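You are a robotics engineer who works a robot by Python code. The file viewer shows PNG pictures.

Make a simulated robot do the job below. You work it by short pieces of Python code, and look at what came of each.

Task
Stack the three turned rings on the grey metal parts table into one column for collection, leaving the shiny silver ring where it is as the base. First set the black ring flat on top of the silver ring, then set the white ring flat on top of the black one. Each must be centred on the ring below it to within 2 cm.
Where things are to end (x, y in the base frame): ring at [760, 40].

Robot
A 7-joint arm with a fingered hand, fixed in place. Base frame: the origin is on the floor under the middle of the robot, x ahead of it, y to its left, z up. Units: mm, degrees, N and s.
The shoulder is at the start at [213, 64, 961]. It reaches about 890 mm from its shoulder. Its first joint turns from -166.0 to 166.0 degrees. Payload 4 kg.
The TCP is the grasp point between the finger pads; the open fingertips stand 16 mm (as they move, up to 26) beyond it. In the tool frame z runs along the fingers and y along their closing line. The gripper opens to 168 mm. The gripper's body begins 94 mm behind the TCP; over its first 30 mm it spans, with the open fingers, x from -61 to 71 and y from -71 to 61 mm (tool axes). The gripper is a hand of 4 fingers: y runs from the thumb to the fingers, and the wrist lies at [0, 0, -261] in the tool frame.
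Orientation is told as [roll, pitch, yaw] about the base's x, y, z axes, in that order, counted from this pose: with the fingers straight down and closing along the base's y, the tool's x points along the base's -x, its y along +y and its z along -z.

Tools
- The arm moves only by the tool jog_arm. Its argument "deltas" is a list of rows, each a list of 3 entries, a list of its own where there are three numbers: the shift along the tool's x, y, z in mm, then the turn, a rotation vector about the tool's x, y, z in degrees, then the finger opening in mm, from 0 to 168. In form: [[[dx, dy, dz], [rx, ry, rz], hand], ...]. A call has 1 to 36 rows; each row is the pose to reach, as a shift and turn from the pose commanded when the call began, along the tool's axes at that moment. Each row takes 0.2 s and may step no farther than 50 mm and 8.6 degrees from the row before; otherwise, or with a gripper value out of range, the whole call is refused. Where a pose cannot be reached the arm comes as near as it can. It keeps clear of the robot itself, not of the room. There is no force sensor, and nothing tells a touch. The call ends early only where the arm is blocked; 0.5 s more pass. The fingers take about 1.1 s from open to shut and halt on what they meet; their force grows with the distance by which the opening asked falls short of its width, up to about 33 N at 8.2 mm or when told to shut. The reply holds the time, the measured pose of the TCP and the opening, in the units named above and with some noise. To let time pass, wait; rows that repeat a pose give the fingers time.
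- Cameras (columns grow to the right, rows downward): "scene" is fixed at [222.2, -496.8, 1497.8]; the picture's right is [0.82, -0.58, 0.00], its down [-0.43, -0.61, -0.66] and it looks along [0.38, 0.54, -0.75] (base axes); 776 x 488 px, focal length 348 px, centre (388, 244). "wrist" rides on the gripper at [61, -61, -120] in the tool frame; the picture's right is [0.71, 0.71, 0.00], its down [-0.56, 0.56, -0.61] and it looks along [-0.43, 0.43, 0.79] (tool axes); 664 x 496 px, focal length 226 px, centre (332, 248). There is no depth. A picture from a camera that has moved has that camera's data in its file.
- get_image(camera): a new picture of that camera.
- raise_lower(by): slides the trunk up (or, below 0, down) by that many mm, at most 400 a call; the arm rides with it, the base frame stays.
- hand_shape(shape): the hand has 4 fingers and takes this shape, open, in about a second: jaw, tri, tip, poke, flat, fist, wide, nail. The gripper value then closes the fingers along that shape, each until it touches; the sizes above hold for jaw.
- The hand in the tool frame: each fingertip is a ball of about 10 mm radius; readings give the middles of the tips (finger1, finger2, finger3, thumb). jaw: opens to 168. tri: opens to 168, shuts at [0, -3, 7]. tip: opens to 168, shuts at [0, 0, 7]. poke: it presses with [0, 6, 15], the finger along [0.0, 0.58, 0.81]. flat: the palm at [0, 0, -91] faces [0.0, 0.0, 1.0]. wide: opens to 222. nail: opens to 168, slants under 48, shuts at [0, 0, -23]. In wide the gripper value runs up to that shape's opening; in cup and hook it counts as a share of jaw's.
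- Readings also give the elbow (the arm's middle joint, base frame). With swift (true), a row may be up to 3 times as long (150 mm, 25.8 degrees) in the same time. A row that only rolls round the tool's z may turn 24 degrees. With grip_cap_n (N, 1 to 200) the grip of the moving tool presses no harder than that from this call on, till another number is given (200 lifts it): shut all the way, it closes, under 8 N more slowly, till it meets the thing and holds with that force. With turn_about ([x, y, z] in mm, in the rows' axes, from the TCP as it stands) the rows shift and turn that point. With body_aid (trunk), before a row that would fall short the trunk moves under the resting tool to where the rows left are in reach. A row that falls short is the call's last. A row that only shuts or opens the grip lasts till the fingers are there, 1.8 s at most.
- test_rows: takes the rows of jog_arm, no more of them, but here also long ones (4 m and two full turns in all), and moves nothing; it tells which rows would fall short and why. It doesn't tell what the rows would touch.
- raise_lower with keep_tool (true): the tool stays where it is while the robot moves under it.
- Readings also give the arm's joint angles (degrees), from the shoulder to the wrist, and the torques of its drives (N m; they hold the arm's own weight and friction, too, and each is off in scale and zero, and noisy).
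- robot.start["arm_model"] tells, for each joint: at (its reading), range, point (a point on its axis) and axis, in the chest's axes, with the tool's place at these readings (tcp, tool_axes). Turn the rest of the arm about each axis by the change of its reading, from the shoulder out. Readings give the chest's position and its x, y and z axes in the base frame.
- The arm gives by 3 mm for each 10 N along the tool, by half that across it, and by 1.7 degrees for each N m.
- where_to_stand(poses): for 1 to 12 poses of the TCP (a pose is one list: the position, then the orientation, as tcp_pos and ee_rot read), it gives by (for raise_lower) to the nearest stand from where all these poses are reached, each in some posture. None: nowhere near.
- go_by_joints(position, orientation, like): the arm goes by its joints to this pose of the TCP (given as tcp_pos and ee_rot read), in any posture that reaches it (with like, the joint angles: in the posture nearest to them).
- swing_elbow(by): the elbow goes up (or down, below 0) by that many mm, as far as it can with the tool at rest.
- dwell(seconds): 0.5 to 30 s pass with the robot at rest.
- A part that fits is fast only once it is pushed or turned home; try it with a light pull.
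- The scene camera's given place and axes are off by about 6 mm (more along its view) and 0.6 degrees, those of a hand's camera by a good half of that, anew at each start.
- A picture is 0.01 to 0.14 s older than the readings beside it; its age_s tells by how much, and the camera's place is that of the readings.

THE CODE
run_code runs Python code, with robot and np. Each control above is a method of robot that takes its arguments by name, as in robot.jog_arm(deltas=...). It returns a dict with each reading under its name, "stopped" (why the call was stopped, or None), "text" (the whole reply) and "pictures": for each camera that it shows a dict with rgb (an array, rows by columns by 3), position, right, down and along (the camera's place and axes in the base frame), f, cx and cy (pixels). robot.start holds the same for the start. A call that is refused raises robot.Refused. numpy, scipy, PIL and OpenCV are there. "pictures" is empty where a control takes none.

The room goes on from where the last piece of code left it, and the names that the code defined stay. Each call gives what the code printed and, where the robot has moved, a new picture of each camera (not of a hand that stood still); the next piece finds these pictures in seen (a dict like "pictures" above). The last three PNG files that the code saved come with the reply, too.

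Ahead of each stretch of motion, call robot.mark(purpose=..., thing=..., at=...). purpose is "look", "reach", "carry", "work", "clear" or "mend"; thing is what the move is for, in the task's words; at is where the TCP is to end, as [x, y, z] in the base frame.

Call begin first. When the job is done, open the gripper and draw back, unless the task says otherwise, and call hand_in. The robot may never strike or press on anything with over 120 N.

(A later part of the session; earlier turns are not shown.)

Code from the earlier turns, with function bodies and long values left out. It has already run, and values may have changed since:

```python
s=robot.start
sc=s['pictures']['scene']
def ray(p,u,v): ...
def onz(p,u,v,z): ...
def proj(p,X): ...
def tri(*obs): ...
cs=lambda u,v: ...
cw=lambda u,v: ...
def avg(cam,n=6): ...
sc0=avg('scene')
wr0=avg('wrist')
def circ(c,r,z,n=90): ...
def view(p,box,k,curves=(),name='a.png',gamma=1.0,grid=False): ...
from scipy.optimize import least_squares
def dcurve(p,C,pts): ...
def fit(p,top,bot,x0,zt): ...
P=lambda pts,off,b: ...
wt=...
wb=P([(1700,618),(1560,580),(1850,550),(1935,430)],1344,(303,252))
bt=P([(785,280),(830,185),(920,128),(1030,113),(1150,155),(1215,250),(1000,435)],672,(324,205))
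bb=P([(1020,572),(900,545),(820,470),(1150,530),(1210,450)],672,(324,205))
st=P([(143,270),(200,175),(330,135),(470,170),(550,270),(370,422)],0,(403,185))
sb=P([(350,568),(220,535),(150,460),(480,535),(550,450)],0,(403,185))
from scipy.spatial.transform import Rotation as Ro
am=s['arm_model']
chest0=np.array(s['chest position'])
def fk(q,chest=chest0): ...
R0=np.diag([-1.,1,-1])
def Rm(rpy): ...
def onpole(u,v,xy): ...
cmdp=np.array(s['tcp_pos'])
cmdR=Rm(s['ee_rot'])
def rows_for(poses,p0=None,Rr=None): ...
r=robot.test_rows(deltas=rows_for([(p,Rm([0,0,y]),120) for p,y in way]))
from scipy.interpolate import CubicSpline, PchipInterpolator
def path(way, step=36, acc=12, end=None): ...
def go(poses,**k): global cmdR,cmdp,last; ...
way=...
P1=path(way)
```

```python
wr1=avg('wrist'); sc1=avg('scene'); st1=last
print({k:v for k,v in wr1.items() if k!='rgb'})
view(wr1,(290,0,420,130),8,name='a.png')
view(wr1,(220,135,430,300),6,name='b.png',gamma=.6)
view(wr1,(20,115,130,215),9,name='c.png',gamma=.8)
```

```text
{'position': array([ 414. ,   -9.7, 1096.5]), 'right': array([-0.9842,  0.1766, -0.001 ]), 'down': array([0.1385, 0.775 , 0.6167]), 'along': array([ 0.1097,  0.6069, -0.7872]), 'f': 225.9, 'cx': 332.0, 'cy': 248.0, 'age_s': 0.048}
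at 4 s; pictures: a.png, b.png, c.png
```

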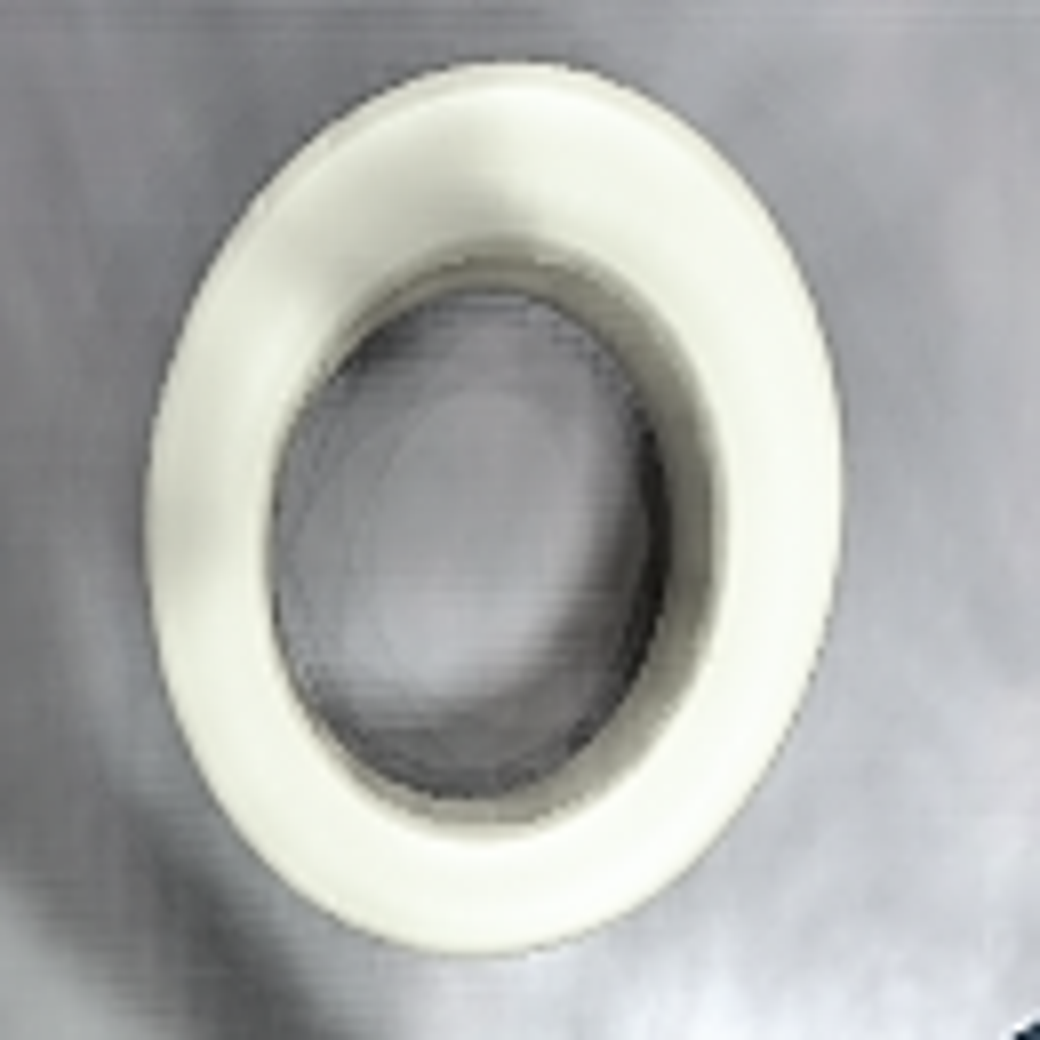

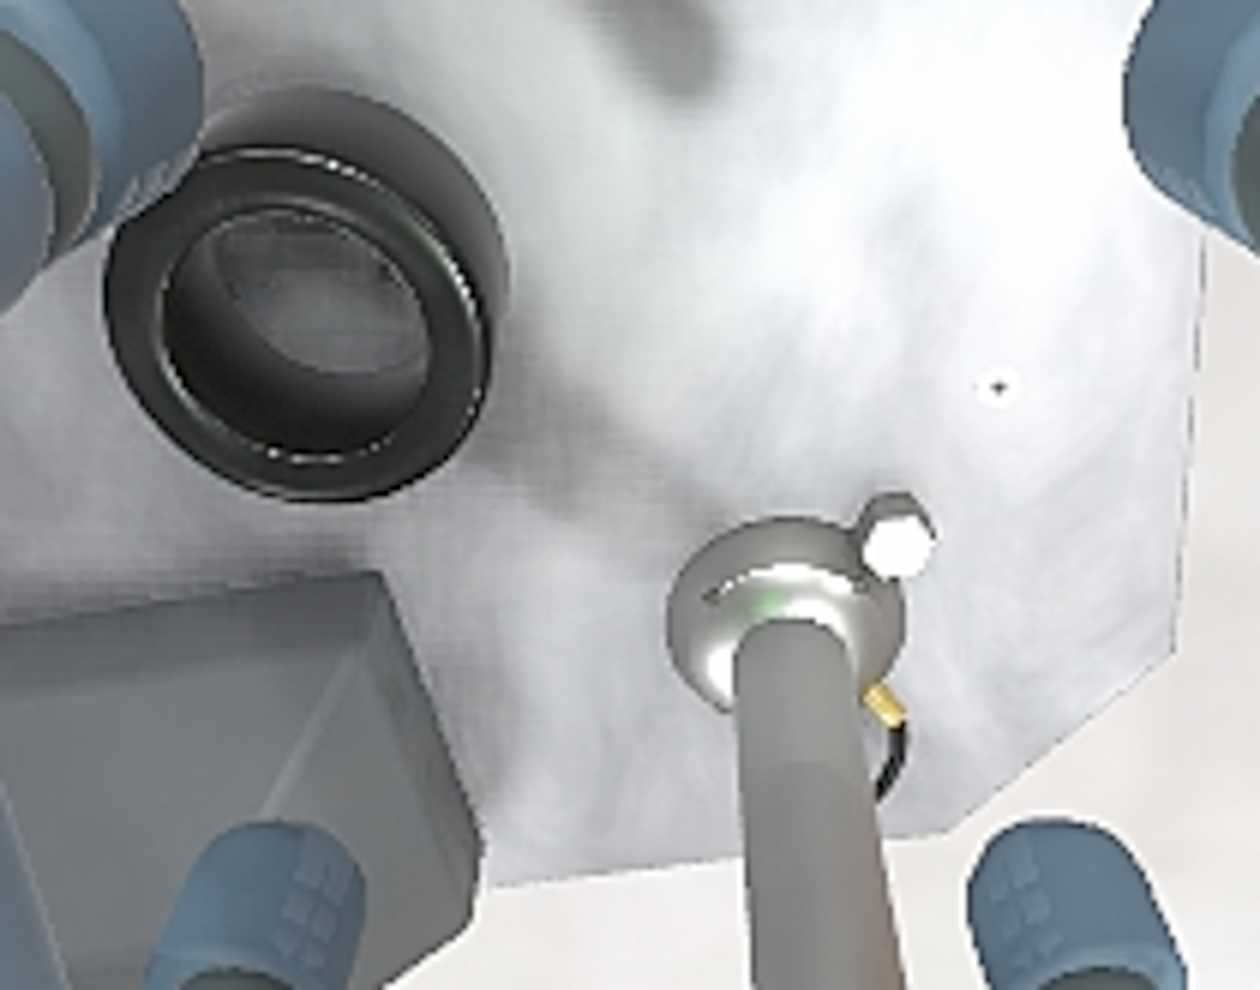

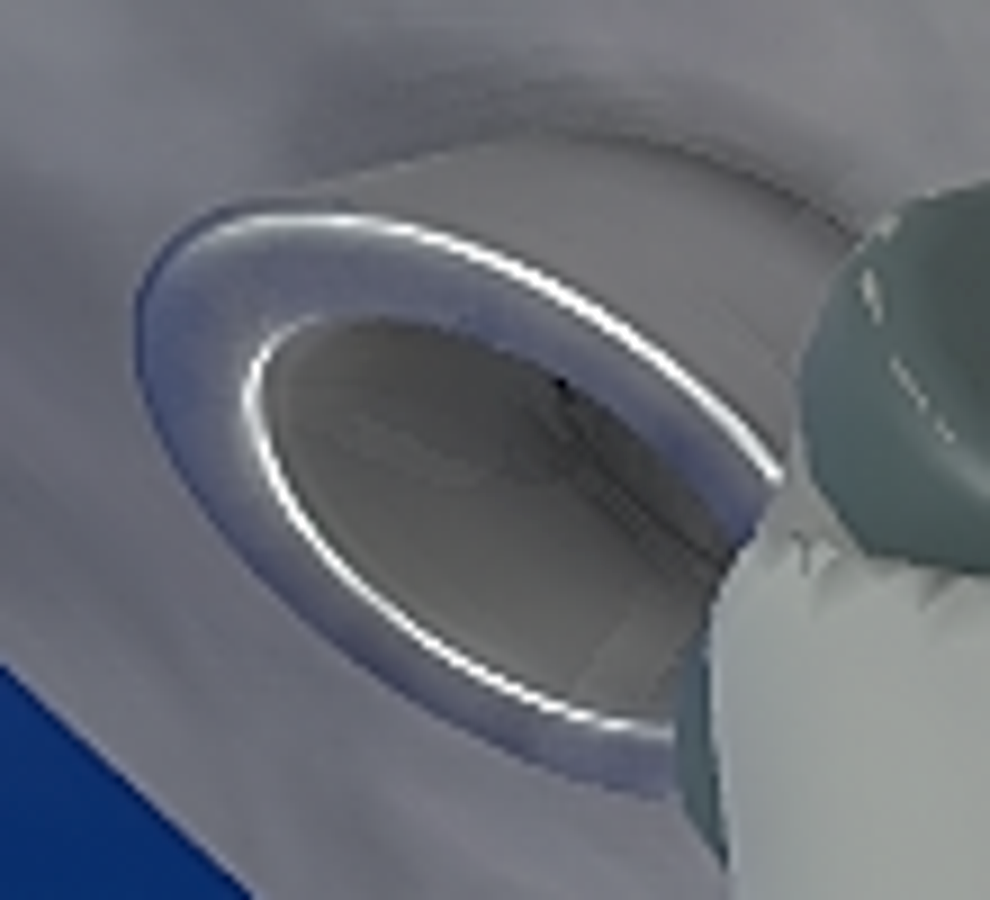

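```python
def Q(pts,b,k): return np.array([(u/k+b[0],v/k+b[1]) for u,v in pts])
cams={'s':(sc0,'S'),'w0':(wr0,'W'),'w1':(wr1,'W')}
curves=[('s','W','top',wt),('s','W','bot',wb),('s','B','top',bt),('s','B','bot',bb),('s','S','top',st),('s','S','bot',sb),
 ('w1','W','top',Q([(145,540),(200,335),(330,125),(520,60),(700,130),(810,310),(845,480),(790,740),(660,890),(480,957),(300,900),(185,740)],(290,0),8)),
 ('w1','B','top',Q([(103,290),(130,395),(220,475),(330,505),(440,465),(492,360),(270,147),(400,195)],(220,135),6)),
 ('w1','B','bot',Q([(310,85),(400,112),(470,175),(508,260)],(220,135),6)),
 ('w1','S','top',Q([(135,330),(170,245),(260,200),(180,480),(300,620),(480,740),(640,798)],(20,115),9)),
 ('w1','S','bot',Q([(560,132),(700,155),(850,235)],(20,115),9)),
 ('w0','B','top',Q([(107,170),(130,108),(185,85),(125,250),(175,330)],(30,0),4)),
 ('w0','B','bot',Q([(370,125),(450,195),(510,290)],(30,0),4))]
c5=lambda u,v:(230+u/5,130+v/5)
b6=lambda u,v:(220+u/6,135+v/6)
points={'c1':(True,[('s',c5(128,513)),('w0',(30+1157/4,143/4)),('w1',b6(1175,652))]),
 'c2':(True,[('s',c5(205,395)),('w0',(30+1157/4,487/4)),('w1',b6(945,832))]),
 'screw':(True,[('s',c5(281,581)),('w1',b6(998,386))]),
 'postc':(True,[('s',c5(540,417)),('w1',b6(380,570))]),
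 'bolt':(False,[('s',c5(302,503)),('w0',(30+830/4,192/4)),('w1',b6(898,545))]),
 'yel':(False,[('s',c5(270,437)),('w0',(30+966/4,372/4)),('w1',b6(884,705))])}
def adj(p,e):
    M=np.stack([p['right'],p['down'],p['along']],1); M2=M@Ro.from_rotvec(np.radians(e[3:])).as_matrix()
    q=dict(p); q['position']=p['position']+M@e[:3]; q['right'],q['down'],q['along']=M2.T; return q
def sd(p,c,r,z,pts):
    out=[]
    for u,v in pts:
        f=lambda u,v:np.linalg.norm(onz(p,u,v,z)[:2]-c)-r
        f0=f(u,v); g=np.hypot(f(u+.2,v)-f0,f(u,v+.2)-f0)/.2
        out.append(f0/g)
    return out
def bundle():
    names=list(points); wn=[k for k in cams if cams[k][1]=='W']
    x0=np.r_[np.zeros(12),778,[392,3,43,41],[517,112,43,41],[750,45,43,41],np.zeros(6*len(wn))]
    x0=np.r_[x0,np.concatenate([tri(*[(cams[c][0],*uv) for c,uv in points[n][1]])[0] for n in names])]
    def unpack(x):
        C={}
        for k,(p,t) in cams.items():
            C[k]=adj(p,x[:6]) if t=='S' else adj(p,x[6:12]+x[25+6*wn.index(k):31+6*wn.index(k)])
        return C,x[12],dict(zip('WBS',x[13:25].reshape(3,4))),x[25+6*len(wn):].reshape(-1,3)
    def f(x):
        C,zt,G,PP=unpack(x); r=[]
        r+=list(x[:6]/[4,4,6,.4,.4,.4])+list(x[6:12]/[2.3,2.3,3.5,.25,.25,.25])+list(x[25:25+6*len(wn)]/np.tile([.5,.5,.5,.08,.08,.08],len(wn)))
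        for c,g,w,pts in curves:
            G_=G[g]; r+=list(np.array(sd(C[c],G_[:2],G_[2],zt+(G_[3]-1 if w=='top' else 1),pts))/.5)
        for n,X in zip(names,PP):
            if points[n][0]: r.append((X[2]-zt)/.5)
            for c,uv in points[n][1]: r+=list((proj(C[c],X)-uv)/.6)
        return np.array(r)
    R=least_squares(f,x0,loss='soft_l1'); cov=np.linalg.inv(R.jac.T@R.jac); sg=np.sqrt(np.diag(cov))
    C,zt,G,PP=unpack(R.x)
    print('rms',np.sqrt(np.mean(R.fun**2)).round(2),'cam',R.x[:12].round(2)); print('zt',zt.round(1),sg[12].round(1))
    for i,g in enumerate('WBS'): print(g,G[g].round(1),sg[13+4*i:17+4*i].round(1))
    print(dict(zip(names,PP.round().tolist())))
    return R.x,C,zt,G
X,C,zt,G=bundle()
```

```text
rms 0.75 cam [ 4.81  2.54 -6.89 -0.46  0.17 -0.01 -0.38  1.85  4.29 -0.52  0.12  0.25]
zt 760.6 5.4
W [394.9   0.5  43.9  44.5] [2.6 3.  0.4 1.8]
B [521.4 110.1  43.2  45.3] [2.1 2.4 0.4 1.3]
S [757.1  42.4  44.1  44.5] [2.5 2.3 0.7 1.3]
{'c1': [306.0, 276.0, 760.0], 'c2': [380.0, 343.0, 760.0], 'screw': [357.0, 174.0, 761.0], 'postc': [539.0, 202.0, 761.0], 'bolt': [389.0, 211.0, 774.0], 'yel': [398.0, 270.0, 773.0]}
at 4 s; pictures: none, as the robot has not moved
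```

```python
P2=path([(cmdp,35,124),((485,92,945),35,124),((516,107,900),35,124),((520,110,860),35,124)])
for p,R,g in P2: print(p.round(),g,round(np.hypot(p[0]-420,p[1]-238)))
go(P2)
wr2=avg('wrist'); sc2=avg('scene'); st2=last
view(wr2,(220,100,460,320),5,name='a.png',gamma=.6)
view(sc2,(280,130,450,300),6,name='b.png',gamma=.8)
view(wr2,(0,0,664,496),2,name='c.png',gamma=.8)
```

```text
[437.  78. 977.] 124.0 161
[451.  81. 970.] 124.0 160
[473.  88. 956.] 124.0 159
[495.  96. 935.] 124.0 160
[513. 105. 909.] 124.0 162
[518. 109. 884.] 124.0 162
[520. 110. 867.] 124.0 162
[520. 110. 860.] 124.0 162
clock: 5.7
tcp_pos: [520.3, 110.9, 858.0]
ee_rot: [0.1, -0.3, 34.8]
gripper_width: 124.6
shape: jaw
fingertips: [[71.2, -0.1, 6.5], [-0.1, 72.2, 7.6], [-72.2, 0.4, 6.9], [-0.2, -72.1, 7.8]]
joint angles: [17.7, -45.6, 15.3, 116.6, -0.1, 48.0, -96.7]
joint torques: [-0.81, -0.19, -9.92, -3.28, -0.07, 0.05, -0.07]
elbow: [309.0, -2.9, 1284.5]
joints allow a turn about the tool's z of: [290.0, -80.0]
trunk travel left (down, up): [-525.0, 65.0]
chest position: [-0.4, 0.7, 1039.9]
chest axes: [[1.0, 0.0, 0.0], [0.0, 1.0, -0.0001], [0.0, 0.0001, 1.0]]
at 6 s; pictures: scene, wrist, a.png, b.png, c.png
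```

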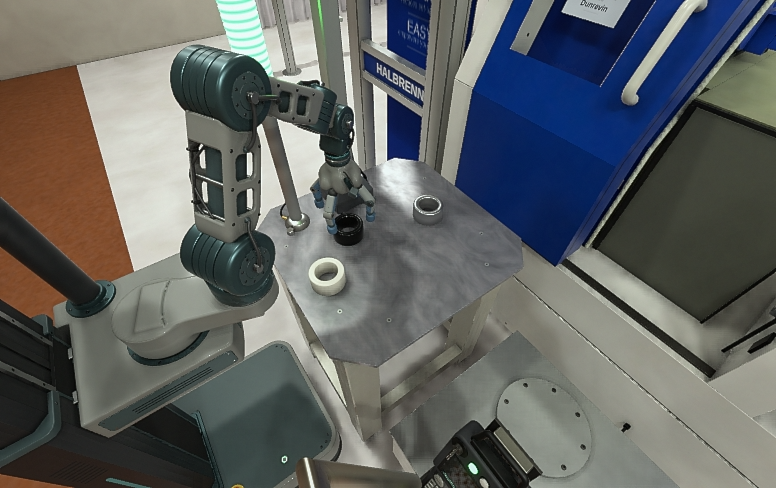

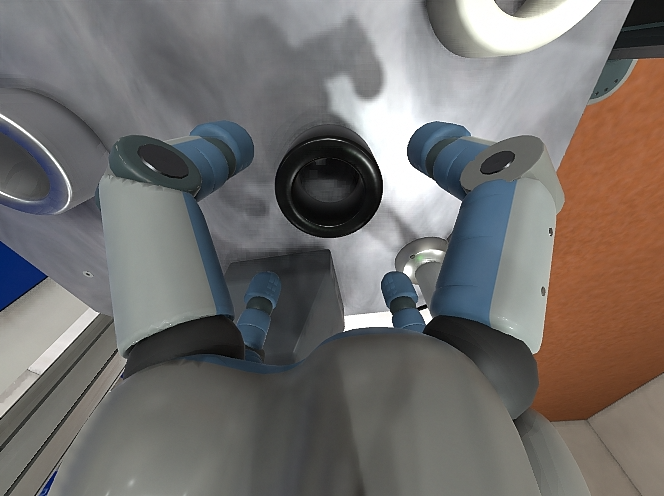

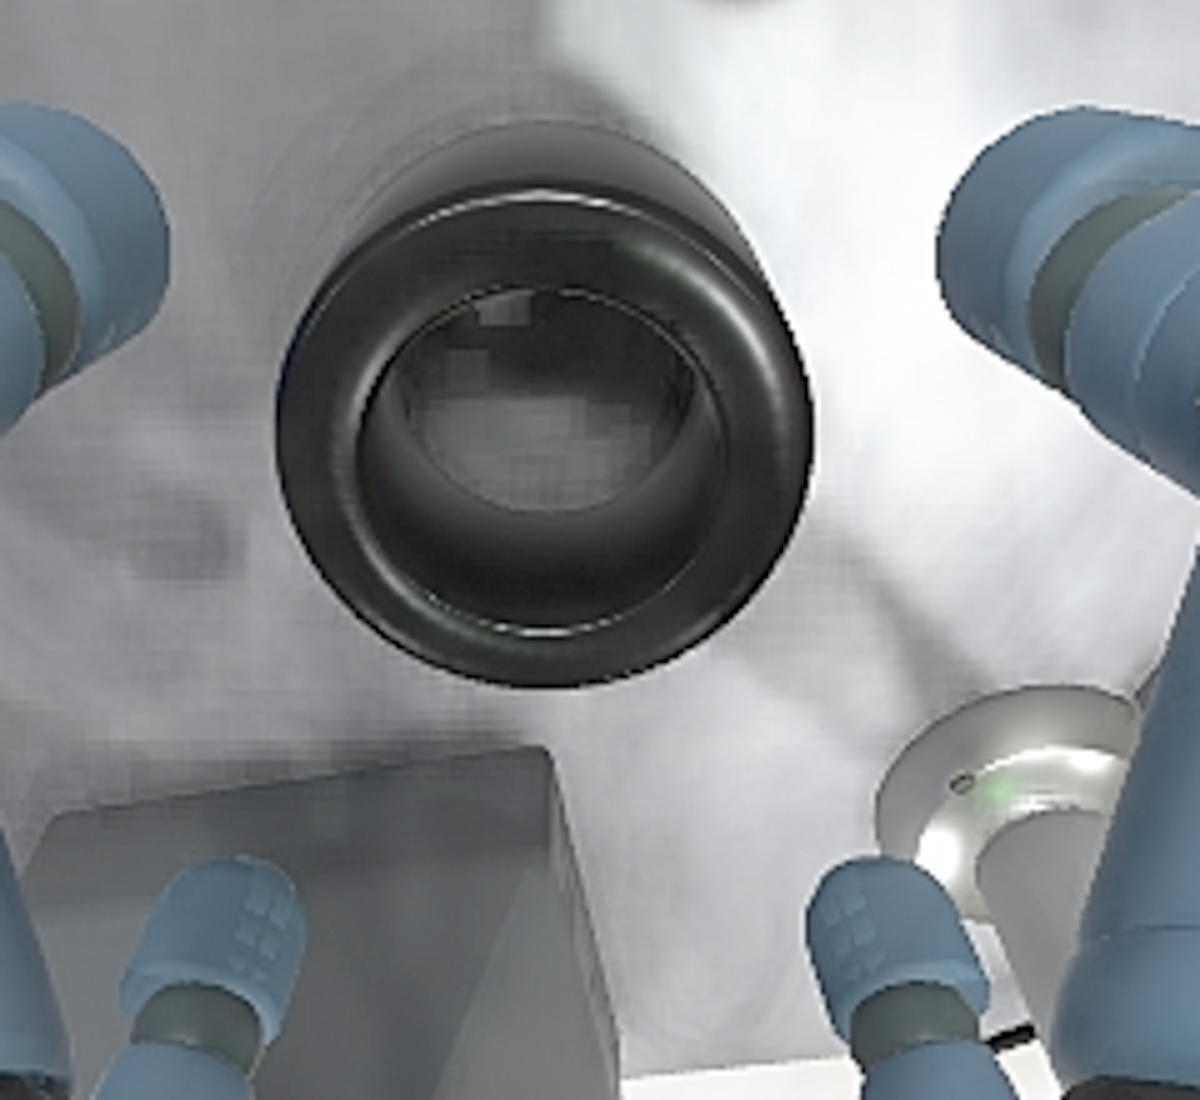

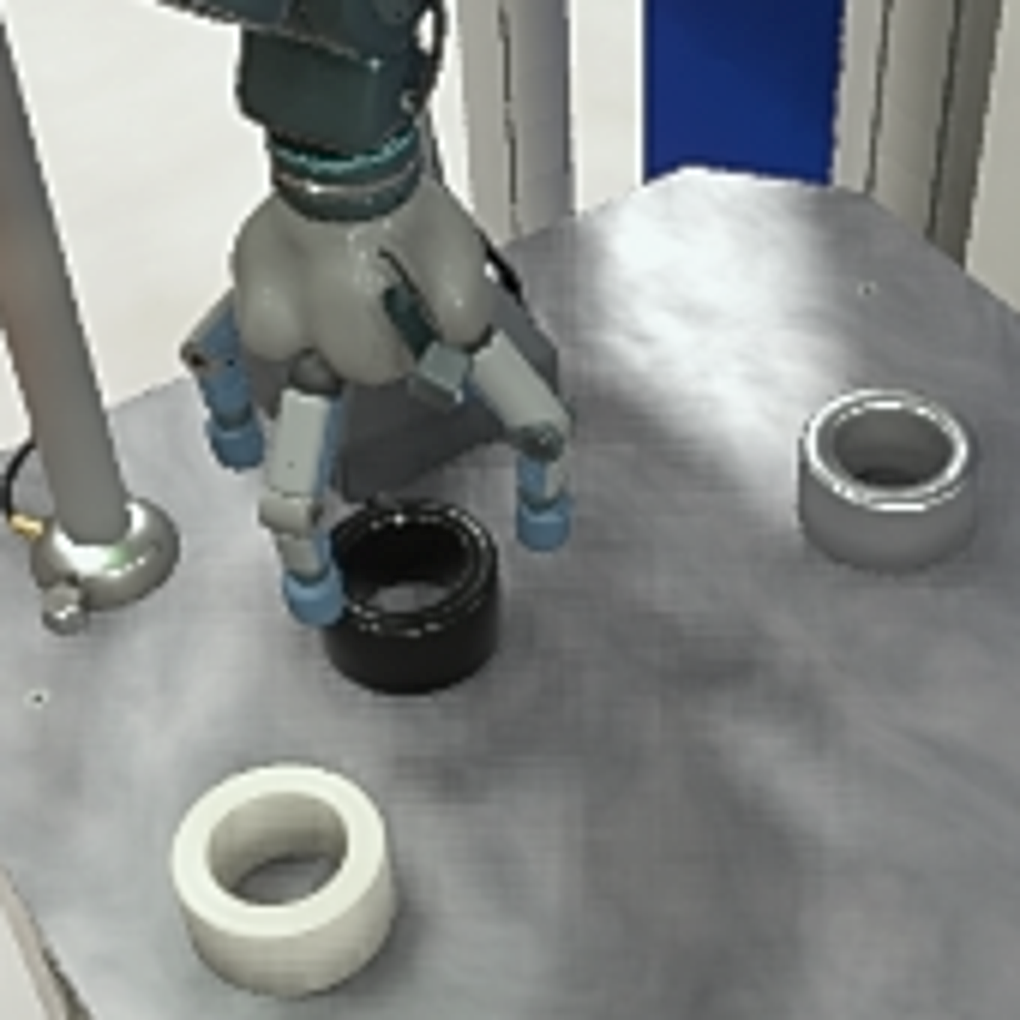

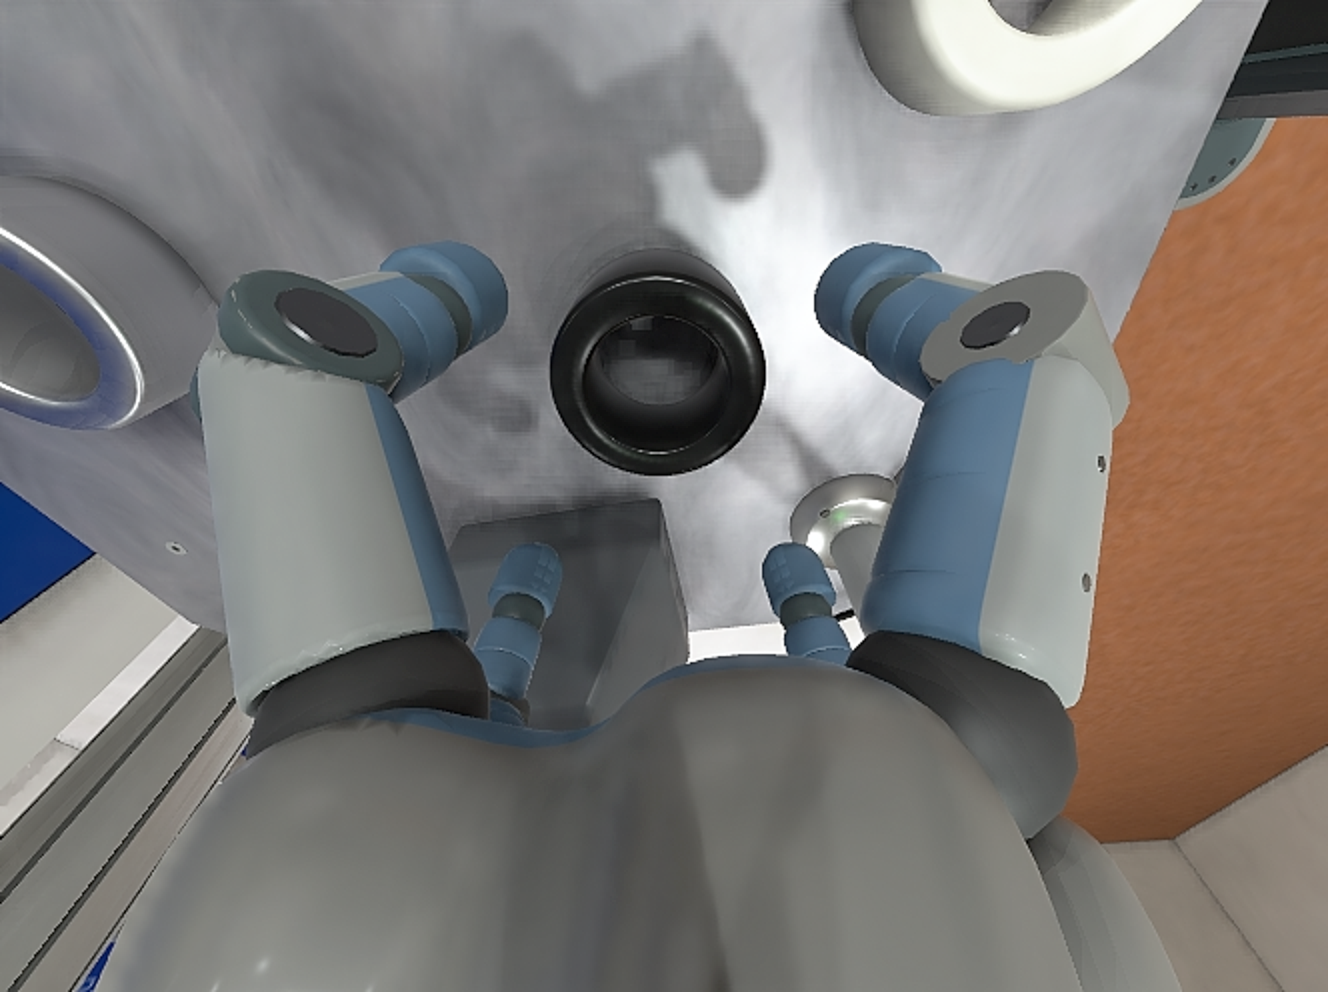

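```python
cams['w2']=(wr2,'W')
curves+=[('w2','B','top',Q([(275,430),(300,550),(400,652),(550,690),(700,640),(790,535),(817,430),(540,185),(310,315),(770,310)],(220,100),5)),
 ('w2','B','bot',Q([(550,118),(450,140),(650,143),(720,205)],(220,100),5)),
 ('w2','S','top',Q([(100,430),(20,415),(142,385)],(0,0),2)),
 ('w2','S','bot',Q([(50,180),(130,215),(200,280)],(0,0),2)),
 ('w2','W','top',Q([(1020,112),(1100,85),(1170,32)],(0,0),2)),
 ('w2','W','bot',Q([(858,30),(890,93)],(0,0),2))]
points['postc'][1].append(('w2',(220+548/5,100+745/5)))
points['screw2']=(True,[('s',(280+866/6,130+289/6)),('w2',(88,274))])
X,C,zt,G=bundle()
def tips(st):
    R=Rm(st['ee_rot']); return np.array(st['tcp_pos'])+np.array(st['fingertips'])@R.T
print(tips(st2).round())
def sph(c,r=10): return np.vstack([circ(c,r,c[2],24)])
cv=[circ(G[g],G[g][2],z) for g in 'WBS' for z in (zt,zt+G[g][3])]+[sph(t) for t in tips(st2)]
q=dict(C['w2']); view(q,(0,0,664,380),2.4,cv,name='a.png',gamma=.7)
q=dict(C['s']); q['rgb']=sc2['rgb']; view(q,(280,130,450,300),6,cv,name='b.png',gamma=.7)
```

```text
rms 0.78 cam [ 4.83  4.4  -8.49 -0.33  0.22 -0.02 -0.88  1.98  3.37 -0.62  0.04  0.21]
zt 761.4 4.4
W [3.954e+02 3.000e-01 4.410e+01 4.270e+01] [2.1 2.6 0.3 1.2]
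B [522.  109.3  43.   46.1] [1.8 2.3 0.4 1.1]
S [756.9  41.3  43.2  46.2] [2.1 2.1 0.4 0.6]
{'c1': [307.0, 275.0, 761.0], 'c2': [380.0, 342.0, 761.0], 'screw': [358.0, 174.0, 761.0], 'postc': [539.0, 201.0, 761.0], 'bolt': [390.0, 210.0, 775.0], 'yel': [398.0, 269.0, 774.0], 'screw2': [865.0, 184.0, 761.0]}
[[462.  70. 851.]
 [479. 170. 851.]
 [579. 152. 851.]
 [562.  52. 850.]]
at 6 s; pictures: a.png, b.png
```

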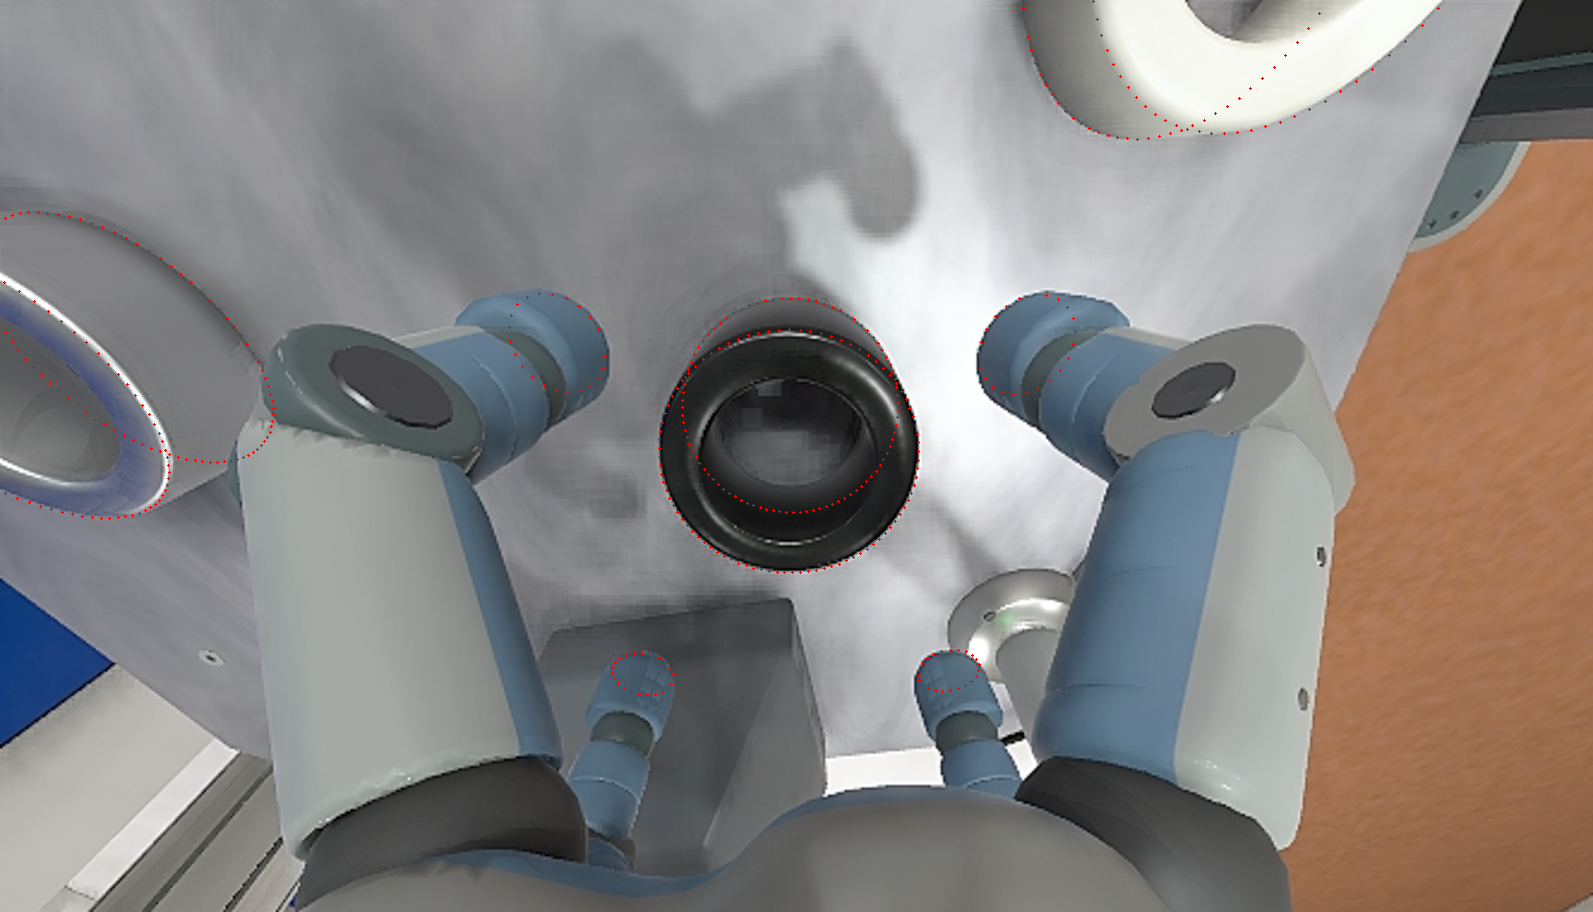

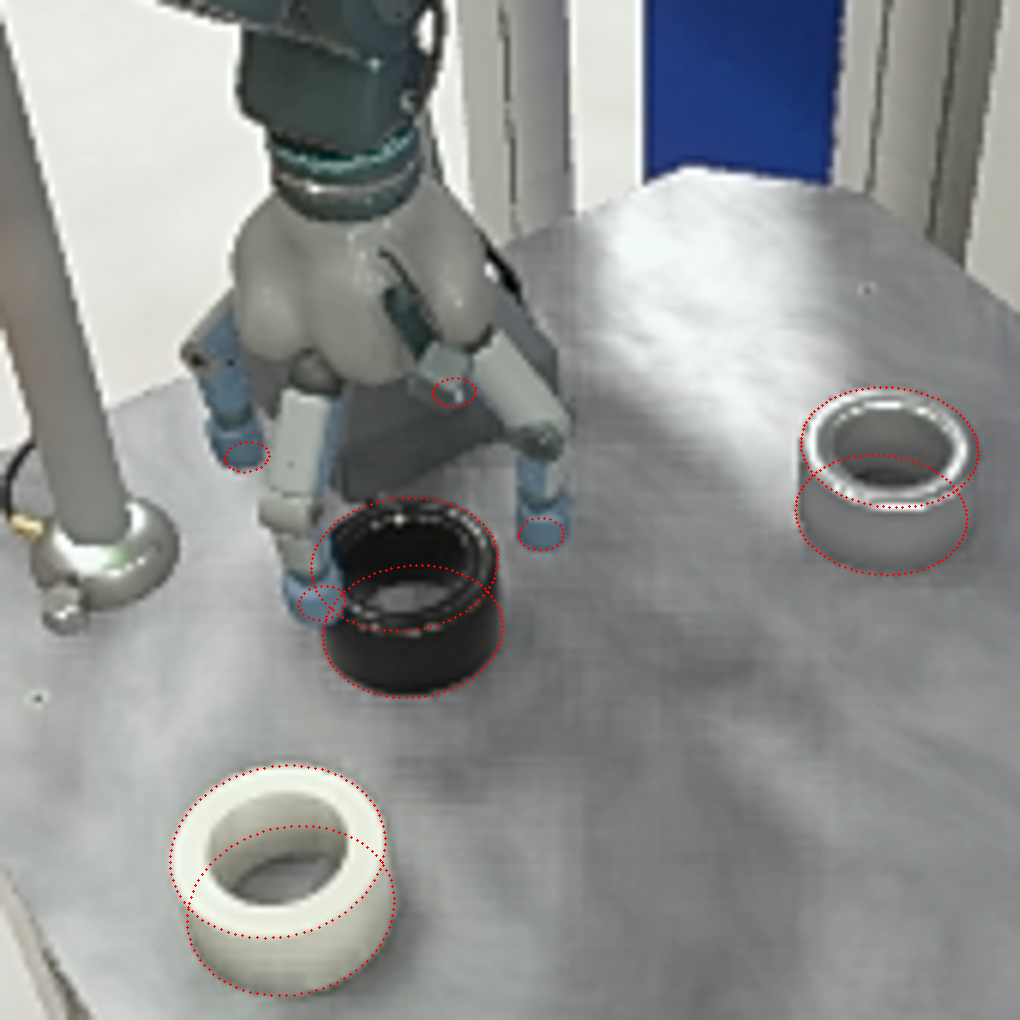

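```python
gB=np.array([521.5,109.3,794])
robot.mark(purpose="reach",thing="black ring",at=gB.tolist())
P3=path([(cmdp,35,124),((521.3,109.4,830),35,118),(gB,35,112)],step=24,acc=10,end=6)
P3.append((gB,Rm([0,0,35]),70))
go(P3)
wr3=avg('wrist',3); sc3=avg('scene',3); st3=last
view(wr3,(160,80,500,380),3.5,name='a.png',gamma=.6)
view(sc3,(280,130,450,300),6,name='b.png',gamma=.8)
print(tips(st3).round(1))
```

```text
clock: 8.1
tcp_pos: [520.9, 109.4, 791.6]
ee_rot: [0.1, -0.3, 34.8]
gripper_width: 83.2
shape: jaw
fingertips: [[50.7, -0.1, 6.3], [0.4, 50.3, 5.6], [-49.8, 0.3, 6.7], [0.6, -51.3, 6.5]]
joint angles: [17.7, -45.3, 25.0, 118.8, -0.1, 36.0, -97.1]
joint torques: [-1.61, -0.33, -11.4, -3.19, -0.24, 0.08, -0.07]
elbow: [345.1, 16.1, 1263.4]
joints allow a turn about the tool's z of: [290.0, -80.0]
trunk travel left (down, up): [-525.0, 65.0]
chest position: [-0.3, 0.7, 1039.8]
chest axes: [[1.0, 0.0, -0.0001], [0.0, 1.0, -0.0001], [0.0001, 0.0001, 1.0]]
[[479.3  80.4 785. ]
 [491.9 150.5 786.1]
 [561.6 138.1 785.2]
 [549.7  67.  785. ]]
at 8 s; pictures: scene, wrist, a.png, b.png
```

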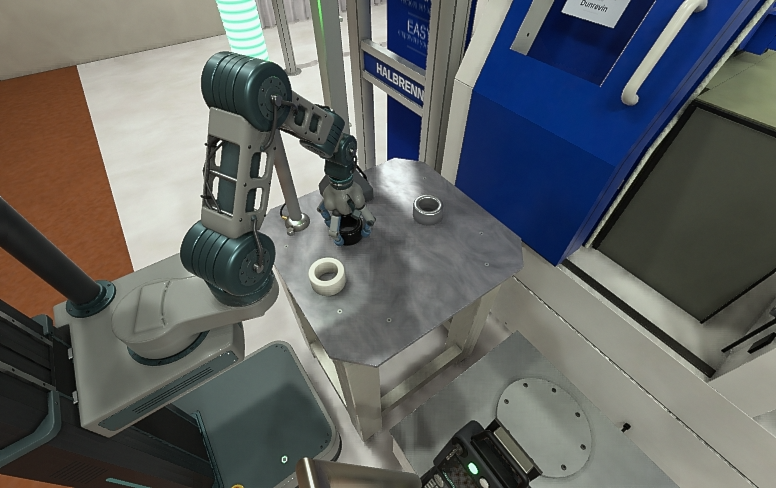

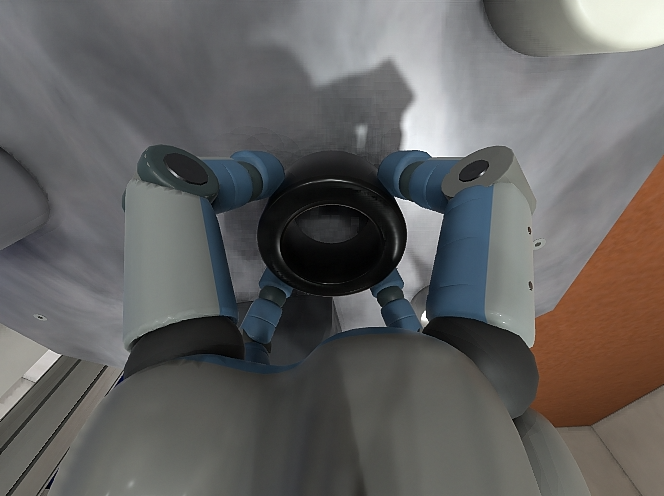

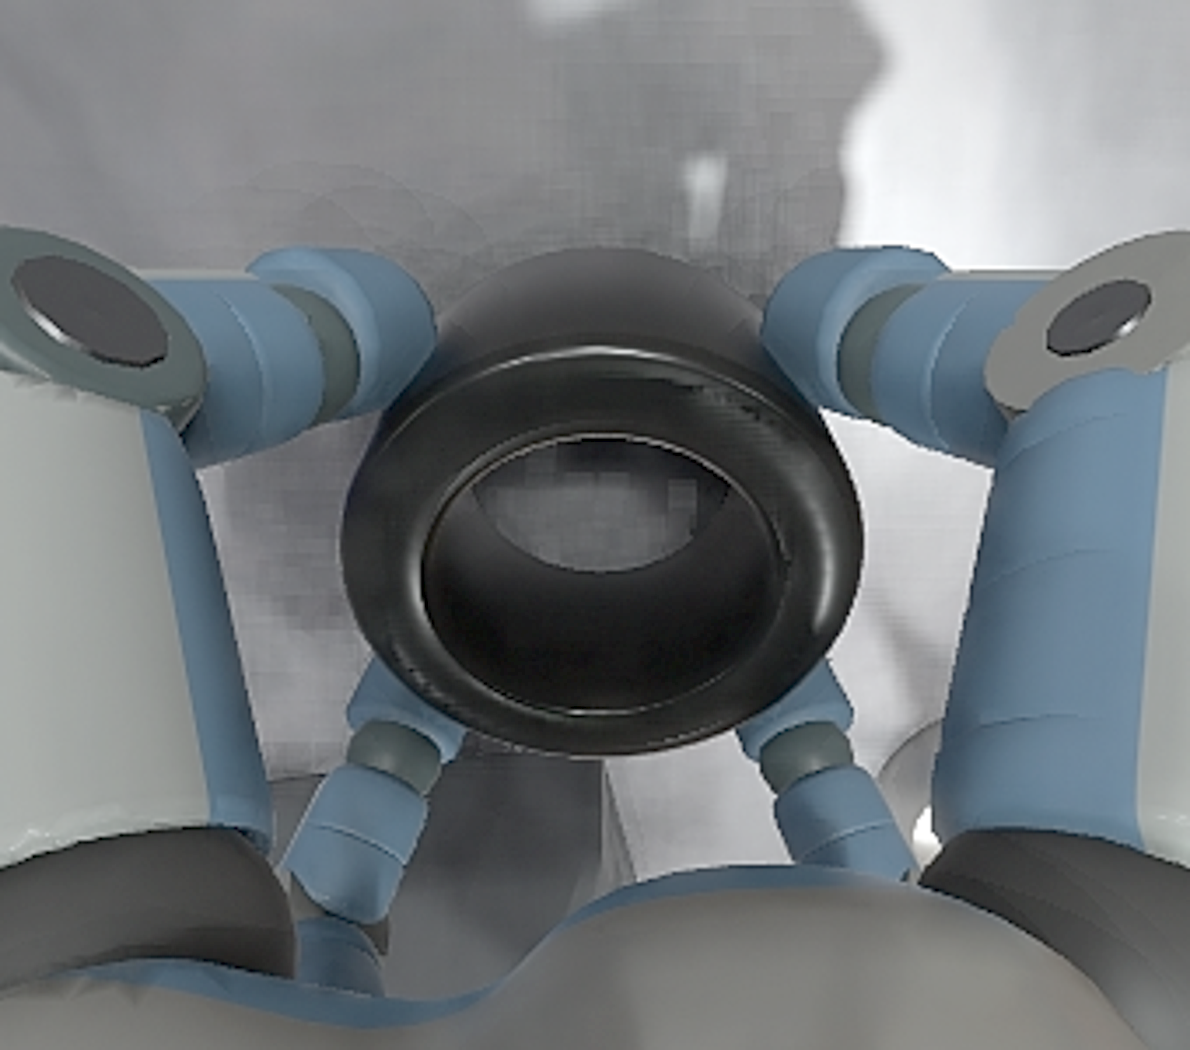

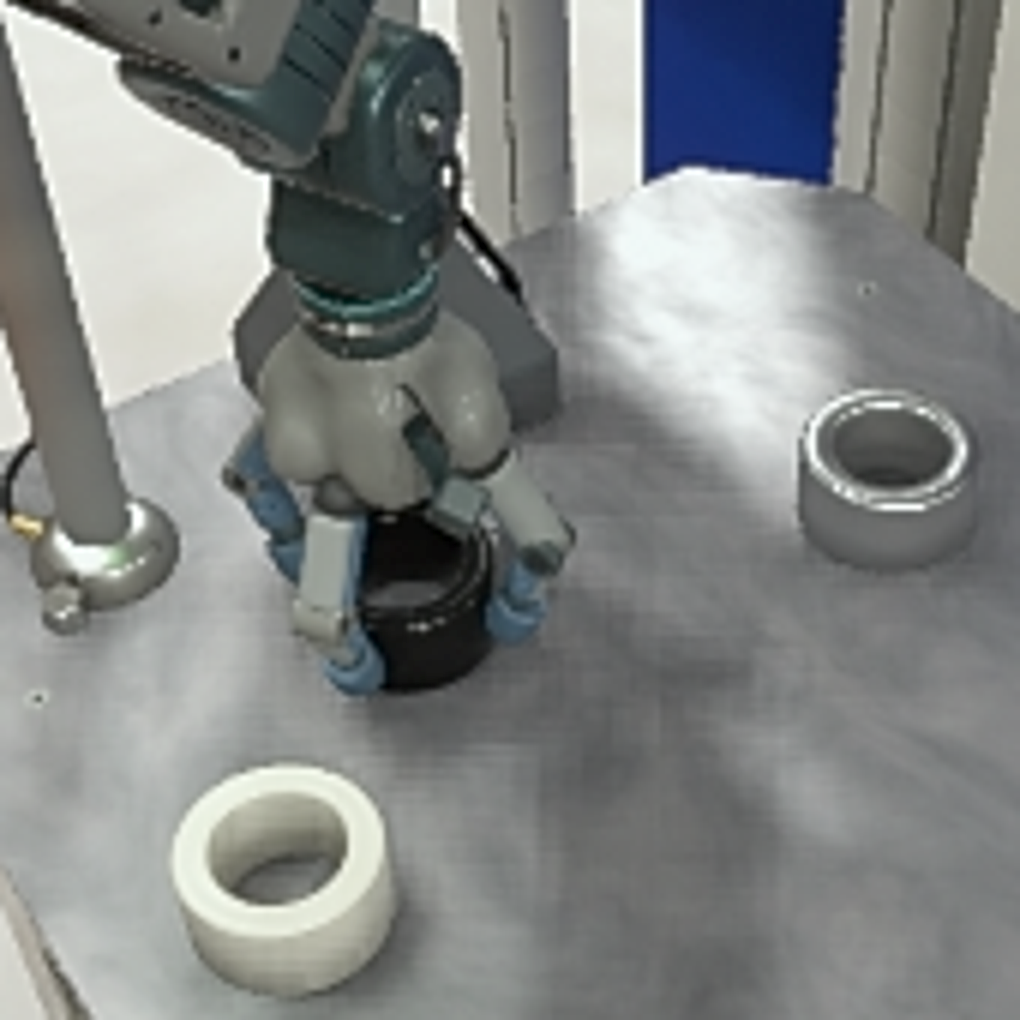

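```python
robot.mark(purpose="carry",thing="black ring",at=[757,41,839])
P4=path([(cmdp,35,70),((522.5,108.5,825),35,70),((555,95,868),35,70),((650,65,890),35,70),((735,45,886),35,70),((757,41,866),35,70)],step=34,acc=9,end=7)
print([p.round().tolist() for p,_,_ in P4])
t=robot.test_rows(deltas=rows_for(P4+[((757,41,835),Rm([0,0,35]),70),((757,41,980),Rm([0,0,35]),70)]))['text'];print(t)
if t.startswith('every row'):
    go(P4)
    wr4=avg('wrist',4); sc4=avg('scene',4); st4=last
    view(wr4,(210,90,460,320),5,name='a.png',gamma=.6)
    view(sc4,(380,140,480,240),10,name='b.png',gamma=.8)
```

```text
[[522.0, 109.0, 801.0], [522.0, 109.0, 816.0], [527.0, 106.0, 840.0], [547.0, 98.0, 863.0], [576.0, 87.0, 877.0], [607.0, 77.0, 885.0], [639.0, 68.0, 890.0], [672.0, 59.0, 890.0], [703.0, 52.0, 889.0], [729.0, 46.0, 887.0], [746.0, 43.0, 880.0], [754.0, 42.0, 870.0], [757.0, 41.0, 866.0]]
would fall short: row 15 (row 15: the arm can't take that pose from this posture; short by 45.0 mm and 0.0 degrees; the last pose is in reach with the trunk moved by 50.0 mm; with body_aid the robot looks for a place from which the rows are in reach)
fingertips at the last pose, as now bent (base frame): [[715.0, 10.0, 973.0], [728.0, 81.0, 973.0], [797.0, 68.0, 973.0], [786.0, -2.0, 973.0]]
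at 8 s; pictures: scene, wrist
```

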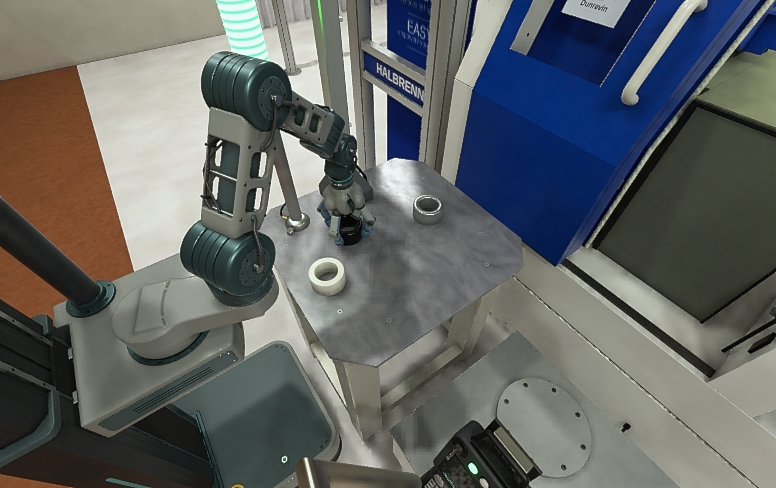

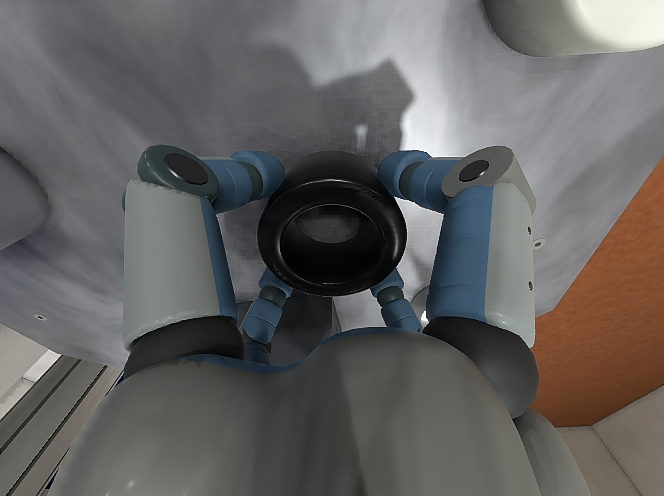

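```python
print(robot.where_to_stand(poses=[[757,41,835,0,0,35],[757,41,960,0,0,35],[395,0,792,0,0,35],[395,0,880,0,0,35],[650,30,960,0,0,35]])['text'])
def ik(p,yaw,q0,dz):
    ch=chest0+[0,0,dz]
    def f(q):
        t,R,_,_=fk(q,ch); return np.r_[t-p,5*np.degrees(Ro.from_matrix(R.T@Rm([0,0,yaw])).as_rotvec()),.02*(q-q0)]
    lo,hi=np.array(am['range']).T
    r=least_squares(f,q0,bounds=(lo,hi)); return r.x.round(),np.linalg.norm(r.fun[:3]).round(1),fk(r.x,ch)[2][3].round()
q=np.array(st3['joint angles'])
for p in([757,41,839],[757,41,960],[395,0,880],[395,0,793]):
    print(p,ik(np.array(p),35,q,60))
```

```text
by: None
[757, 41, 839] (array([   7.,  -13.,   67.,   44.,    0.,   69., -119.]), np.float64(0.0), array([ 478.,   10., 1169.]))
[757, 41, 960] (array([   3.,   -8.,   60.,   32.,    0.,   87., -120.]), np.float64(0.1), array([ 470.,   15., 1198.]))
[395, 0, 880] (array([ 36., -61.,   0., 147.,   0.,  33., -99.]), np.float64(0.0), array([ 228.,  -80., 1362.]))
[395, 0, 793] (array([  35.,  -61.,   22.,  147.,    0.,   11., -100.]), np.float64(0.0), array([ 316.,  -38., 1329.]))
at 8 s; pictures: scene, wrist
```

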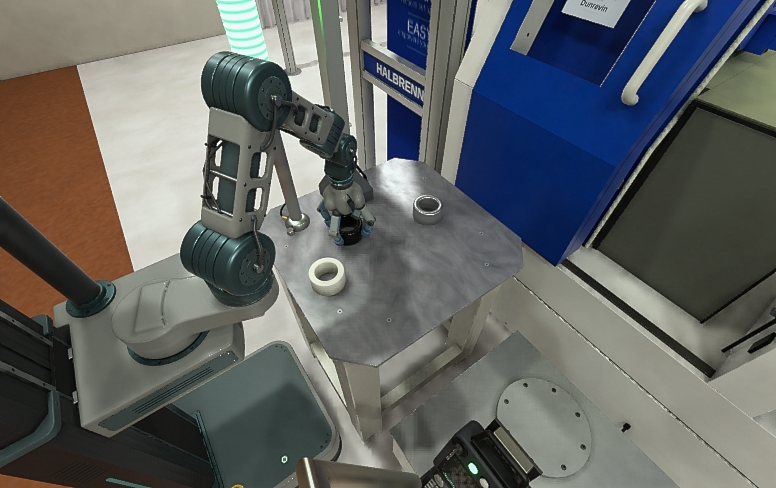

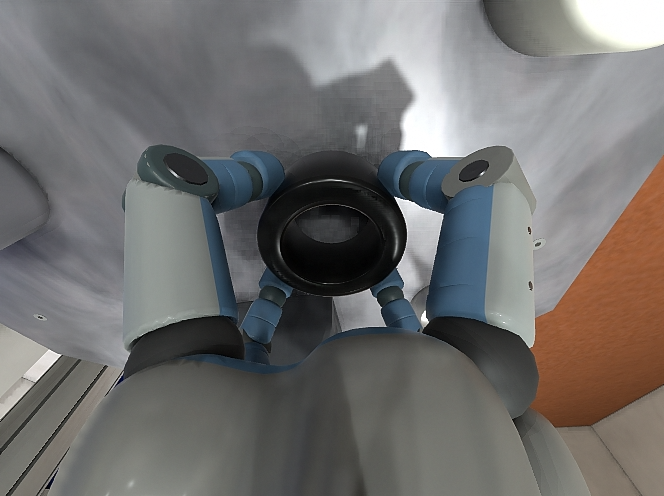

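```python
for p in([757,41,835],[757,41,890],[757,41,930],[757,41,960],[395,0,792],[395,0,880],[650,30,960]):
    print(p,robot.where_to_stand(poses=[p+[0,0,35]])['text'])
Ry=Rm([0,0,35])
seq=P4+[(p,Ry,70) for p in((757,41,838),(757,41,890),(650,30,900),(500,10,890),(395,0,860),(395,0,794))]
print(robot.test_rows(deltas=rows_for(seq))['text'])
for p in([757,41,839],[757,41,890],[395,0,860],[395,0,793]):
    print(p,ik(np.array(p),35,q,0))
```

```text
[757, 41, 835] by: 0.0
[757, 41, 890] by: 0.0
[757, 41, 930] by: 0.0
[757, 41, 960] by: None
[395, 0, 792] by: 0.0
[395, 0, 880] by: 0.0
[650, 30, 960] by: 0.0
every row is in reach
fingertips at the last pose, as now bent (base frame): [[353.0, -30.0, 787.0], [366.0, 41.0, 787.0], [435.0, 28.0, 787.0], [424.0, -42.0, 787.0]]
[757, 41, 839] (array([   6.,  -12.,   62.,   42.,    0.,   76., -119.]), np.float64(0.0), array([ 472.,   10., 1132.]))
[757, 41, 890] (array([   4.,   -9.,   60.,   35.,    0.,   85., -120.]), np.float64(0.1), array([ 470.,   14., 1139.]))
[395, 0, 860] (array([  34.,  -58.,   -9.,  146.,    0.,   43., -100.]), np.float64(0.0), array([ 193.,  -93., 1305.]))
[395, 0, 793] (array([ 37., -63.,   7., 147.,   0.,  26., -99.]), np.float64(0.0), array([ 254.,  -69., 1296.]))
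at 8 s; pictures: scene, wrist
```

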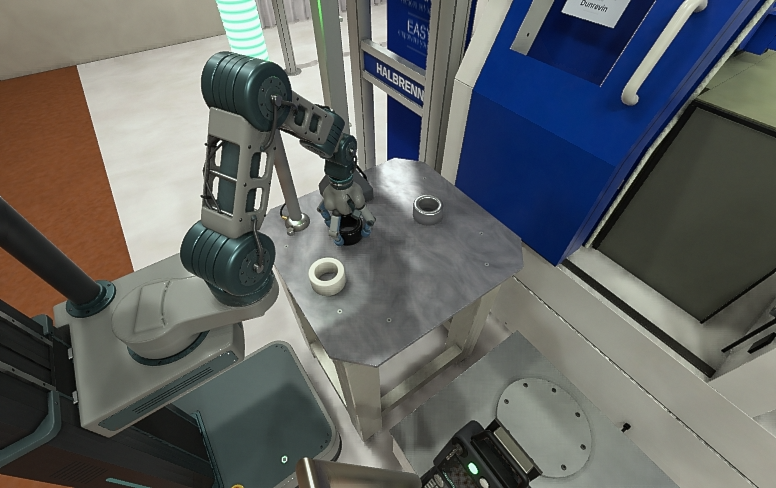

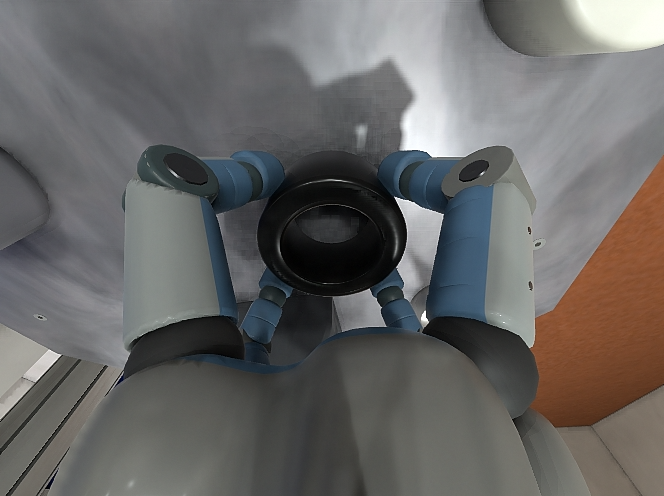

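```python
robot.mark(purpose="carry",thing="black ring",at=[757,41,839])
P4=path([(cmdp,35,70),((522.5,108.5,825),35,70),((555,95,866),35,70),((650,65,886),35,70),((735,45,882),35,70),((757,41,864),35,70)],step=34,acc=9,end=7)
go(P4)
wr4=avg('wrist',4); sc4=avg('scene',4); st4=last
view(wr4,(210,90,460,320),5,name='a.png',gamma=.6)
view(sc4,(380,140,480,240),10,name='b.png',gamma=.8)
```

```text
clock: 11.2
tcp_pos: [757.0, 40.6, 864.2]
ee_rot: [0.1, -0.3, 34.8]
gripper_width: 82.9
shape: jaw
fingertips: [[50.7, -0.1, 6.3], [0.4, 50.3, 5.6], [-49.8, 0.3, 6.7], [0.6, -51.3, 6.5]]
joint angles: [5.7, -11.4, 60.5, 39.4, -1.0, 79.9, -118.0]
joint torques: [-0.8, -0.36, -18.43, -5.09, -0.1, 0.01, -0.14]
elbow: [472.2, 6.7, 1137.1]
joints allow a turn about the tool's z of: [330.0, -80.0]
trunk travel left (down, up): [-525.0, 65.0]
chest position: [-0.3, 0.7, 1039.9]
chest axes: [[1.0, 0.0, -0.0002], [0.0, 1.0, -0.0001], [0.0002, 0.0001, 1.0]]
at 11 s; pictures: scene, wrist, a.png, b.png
```

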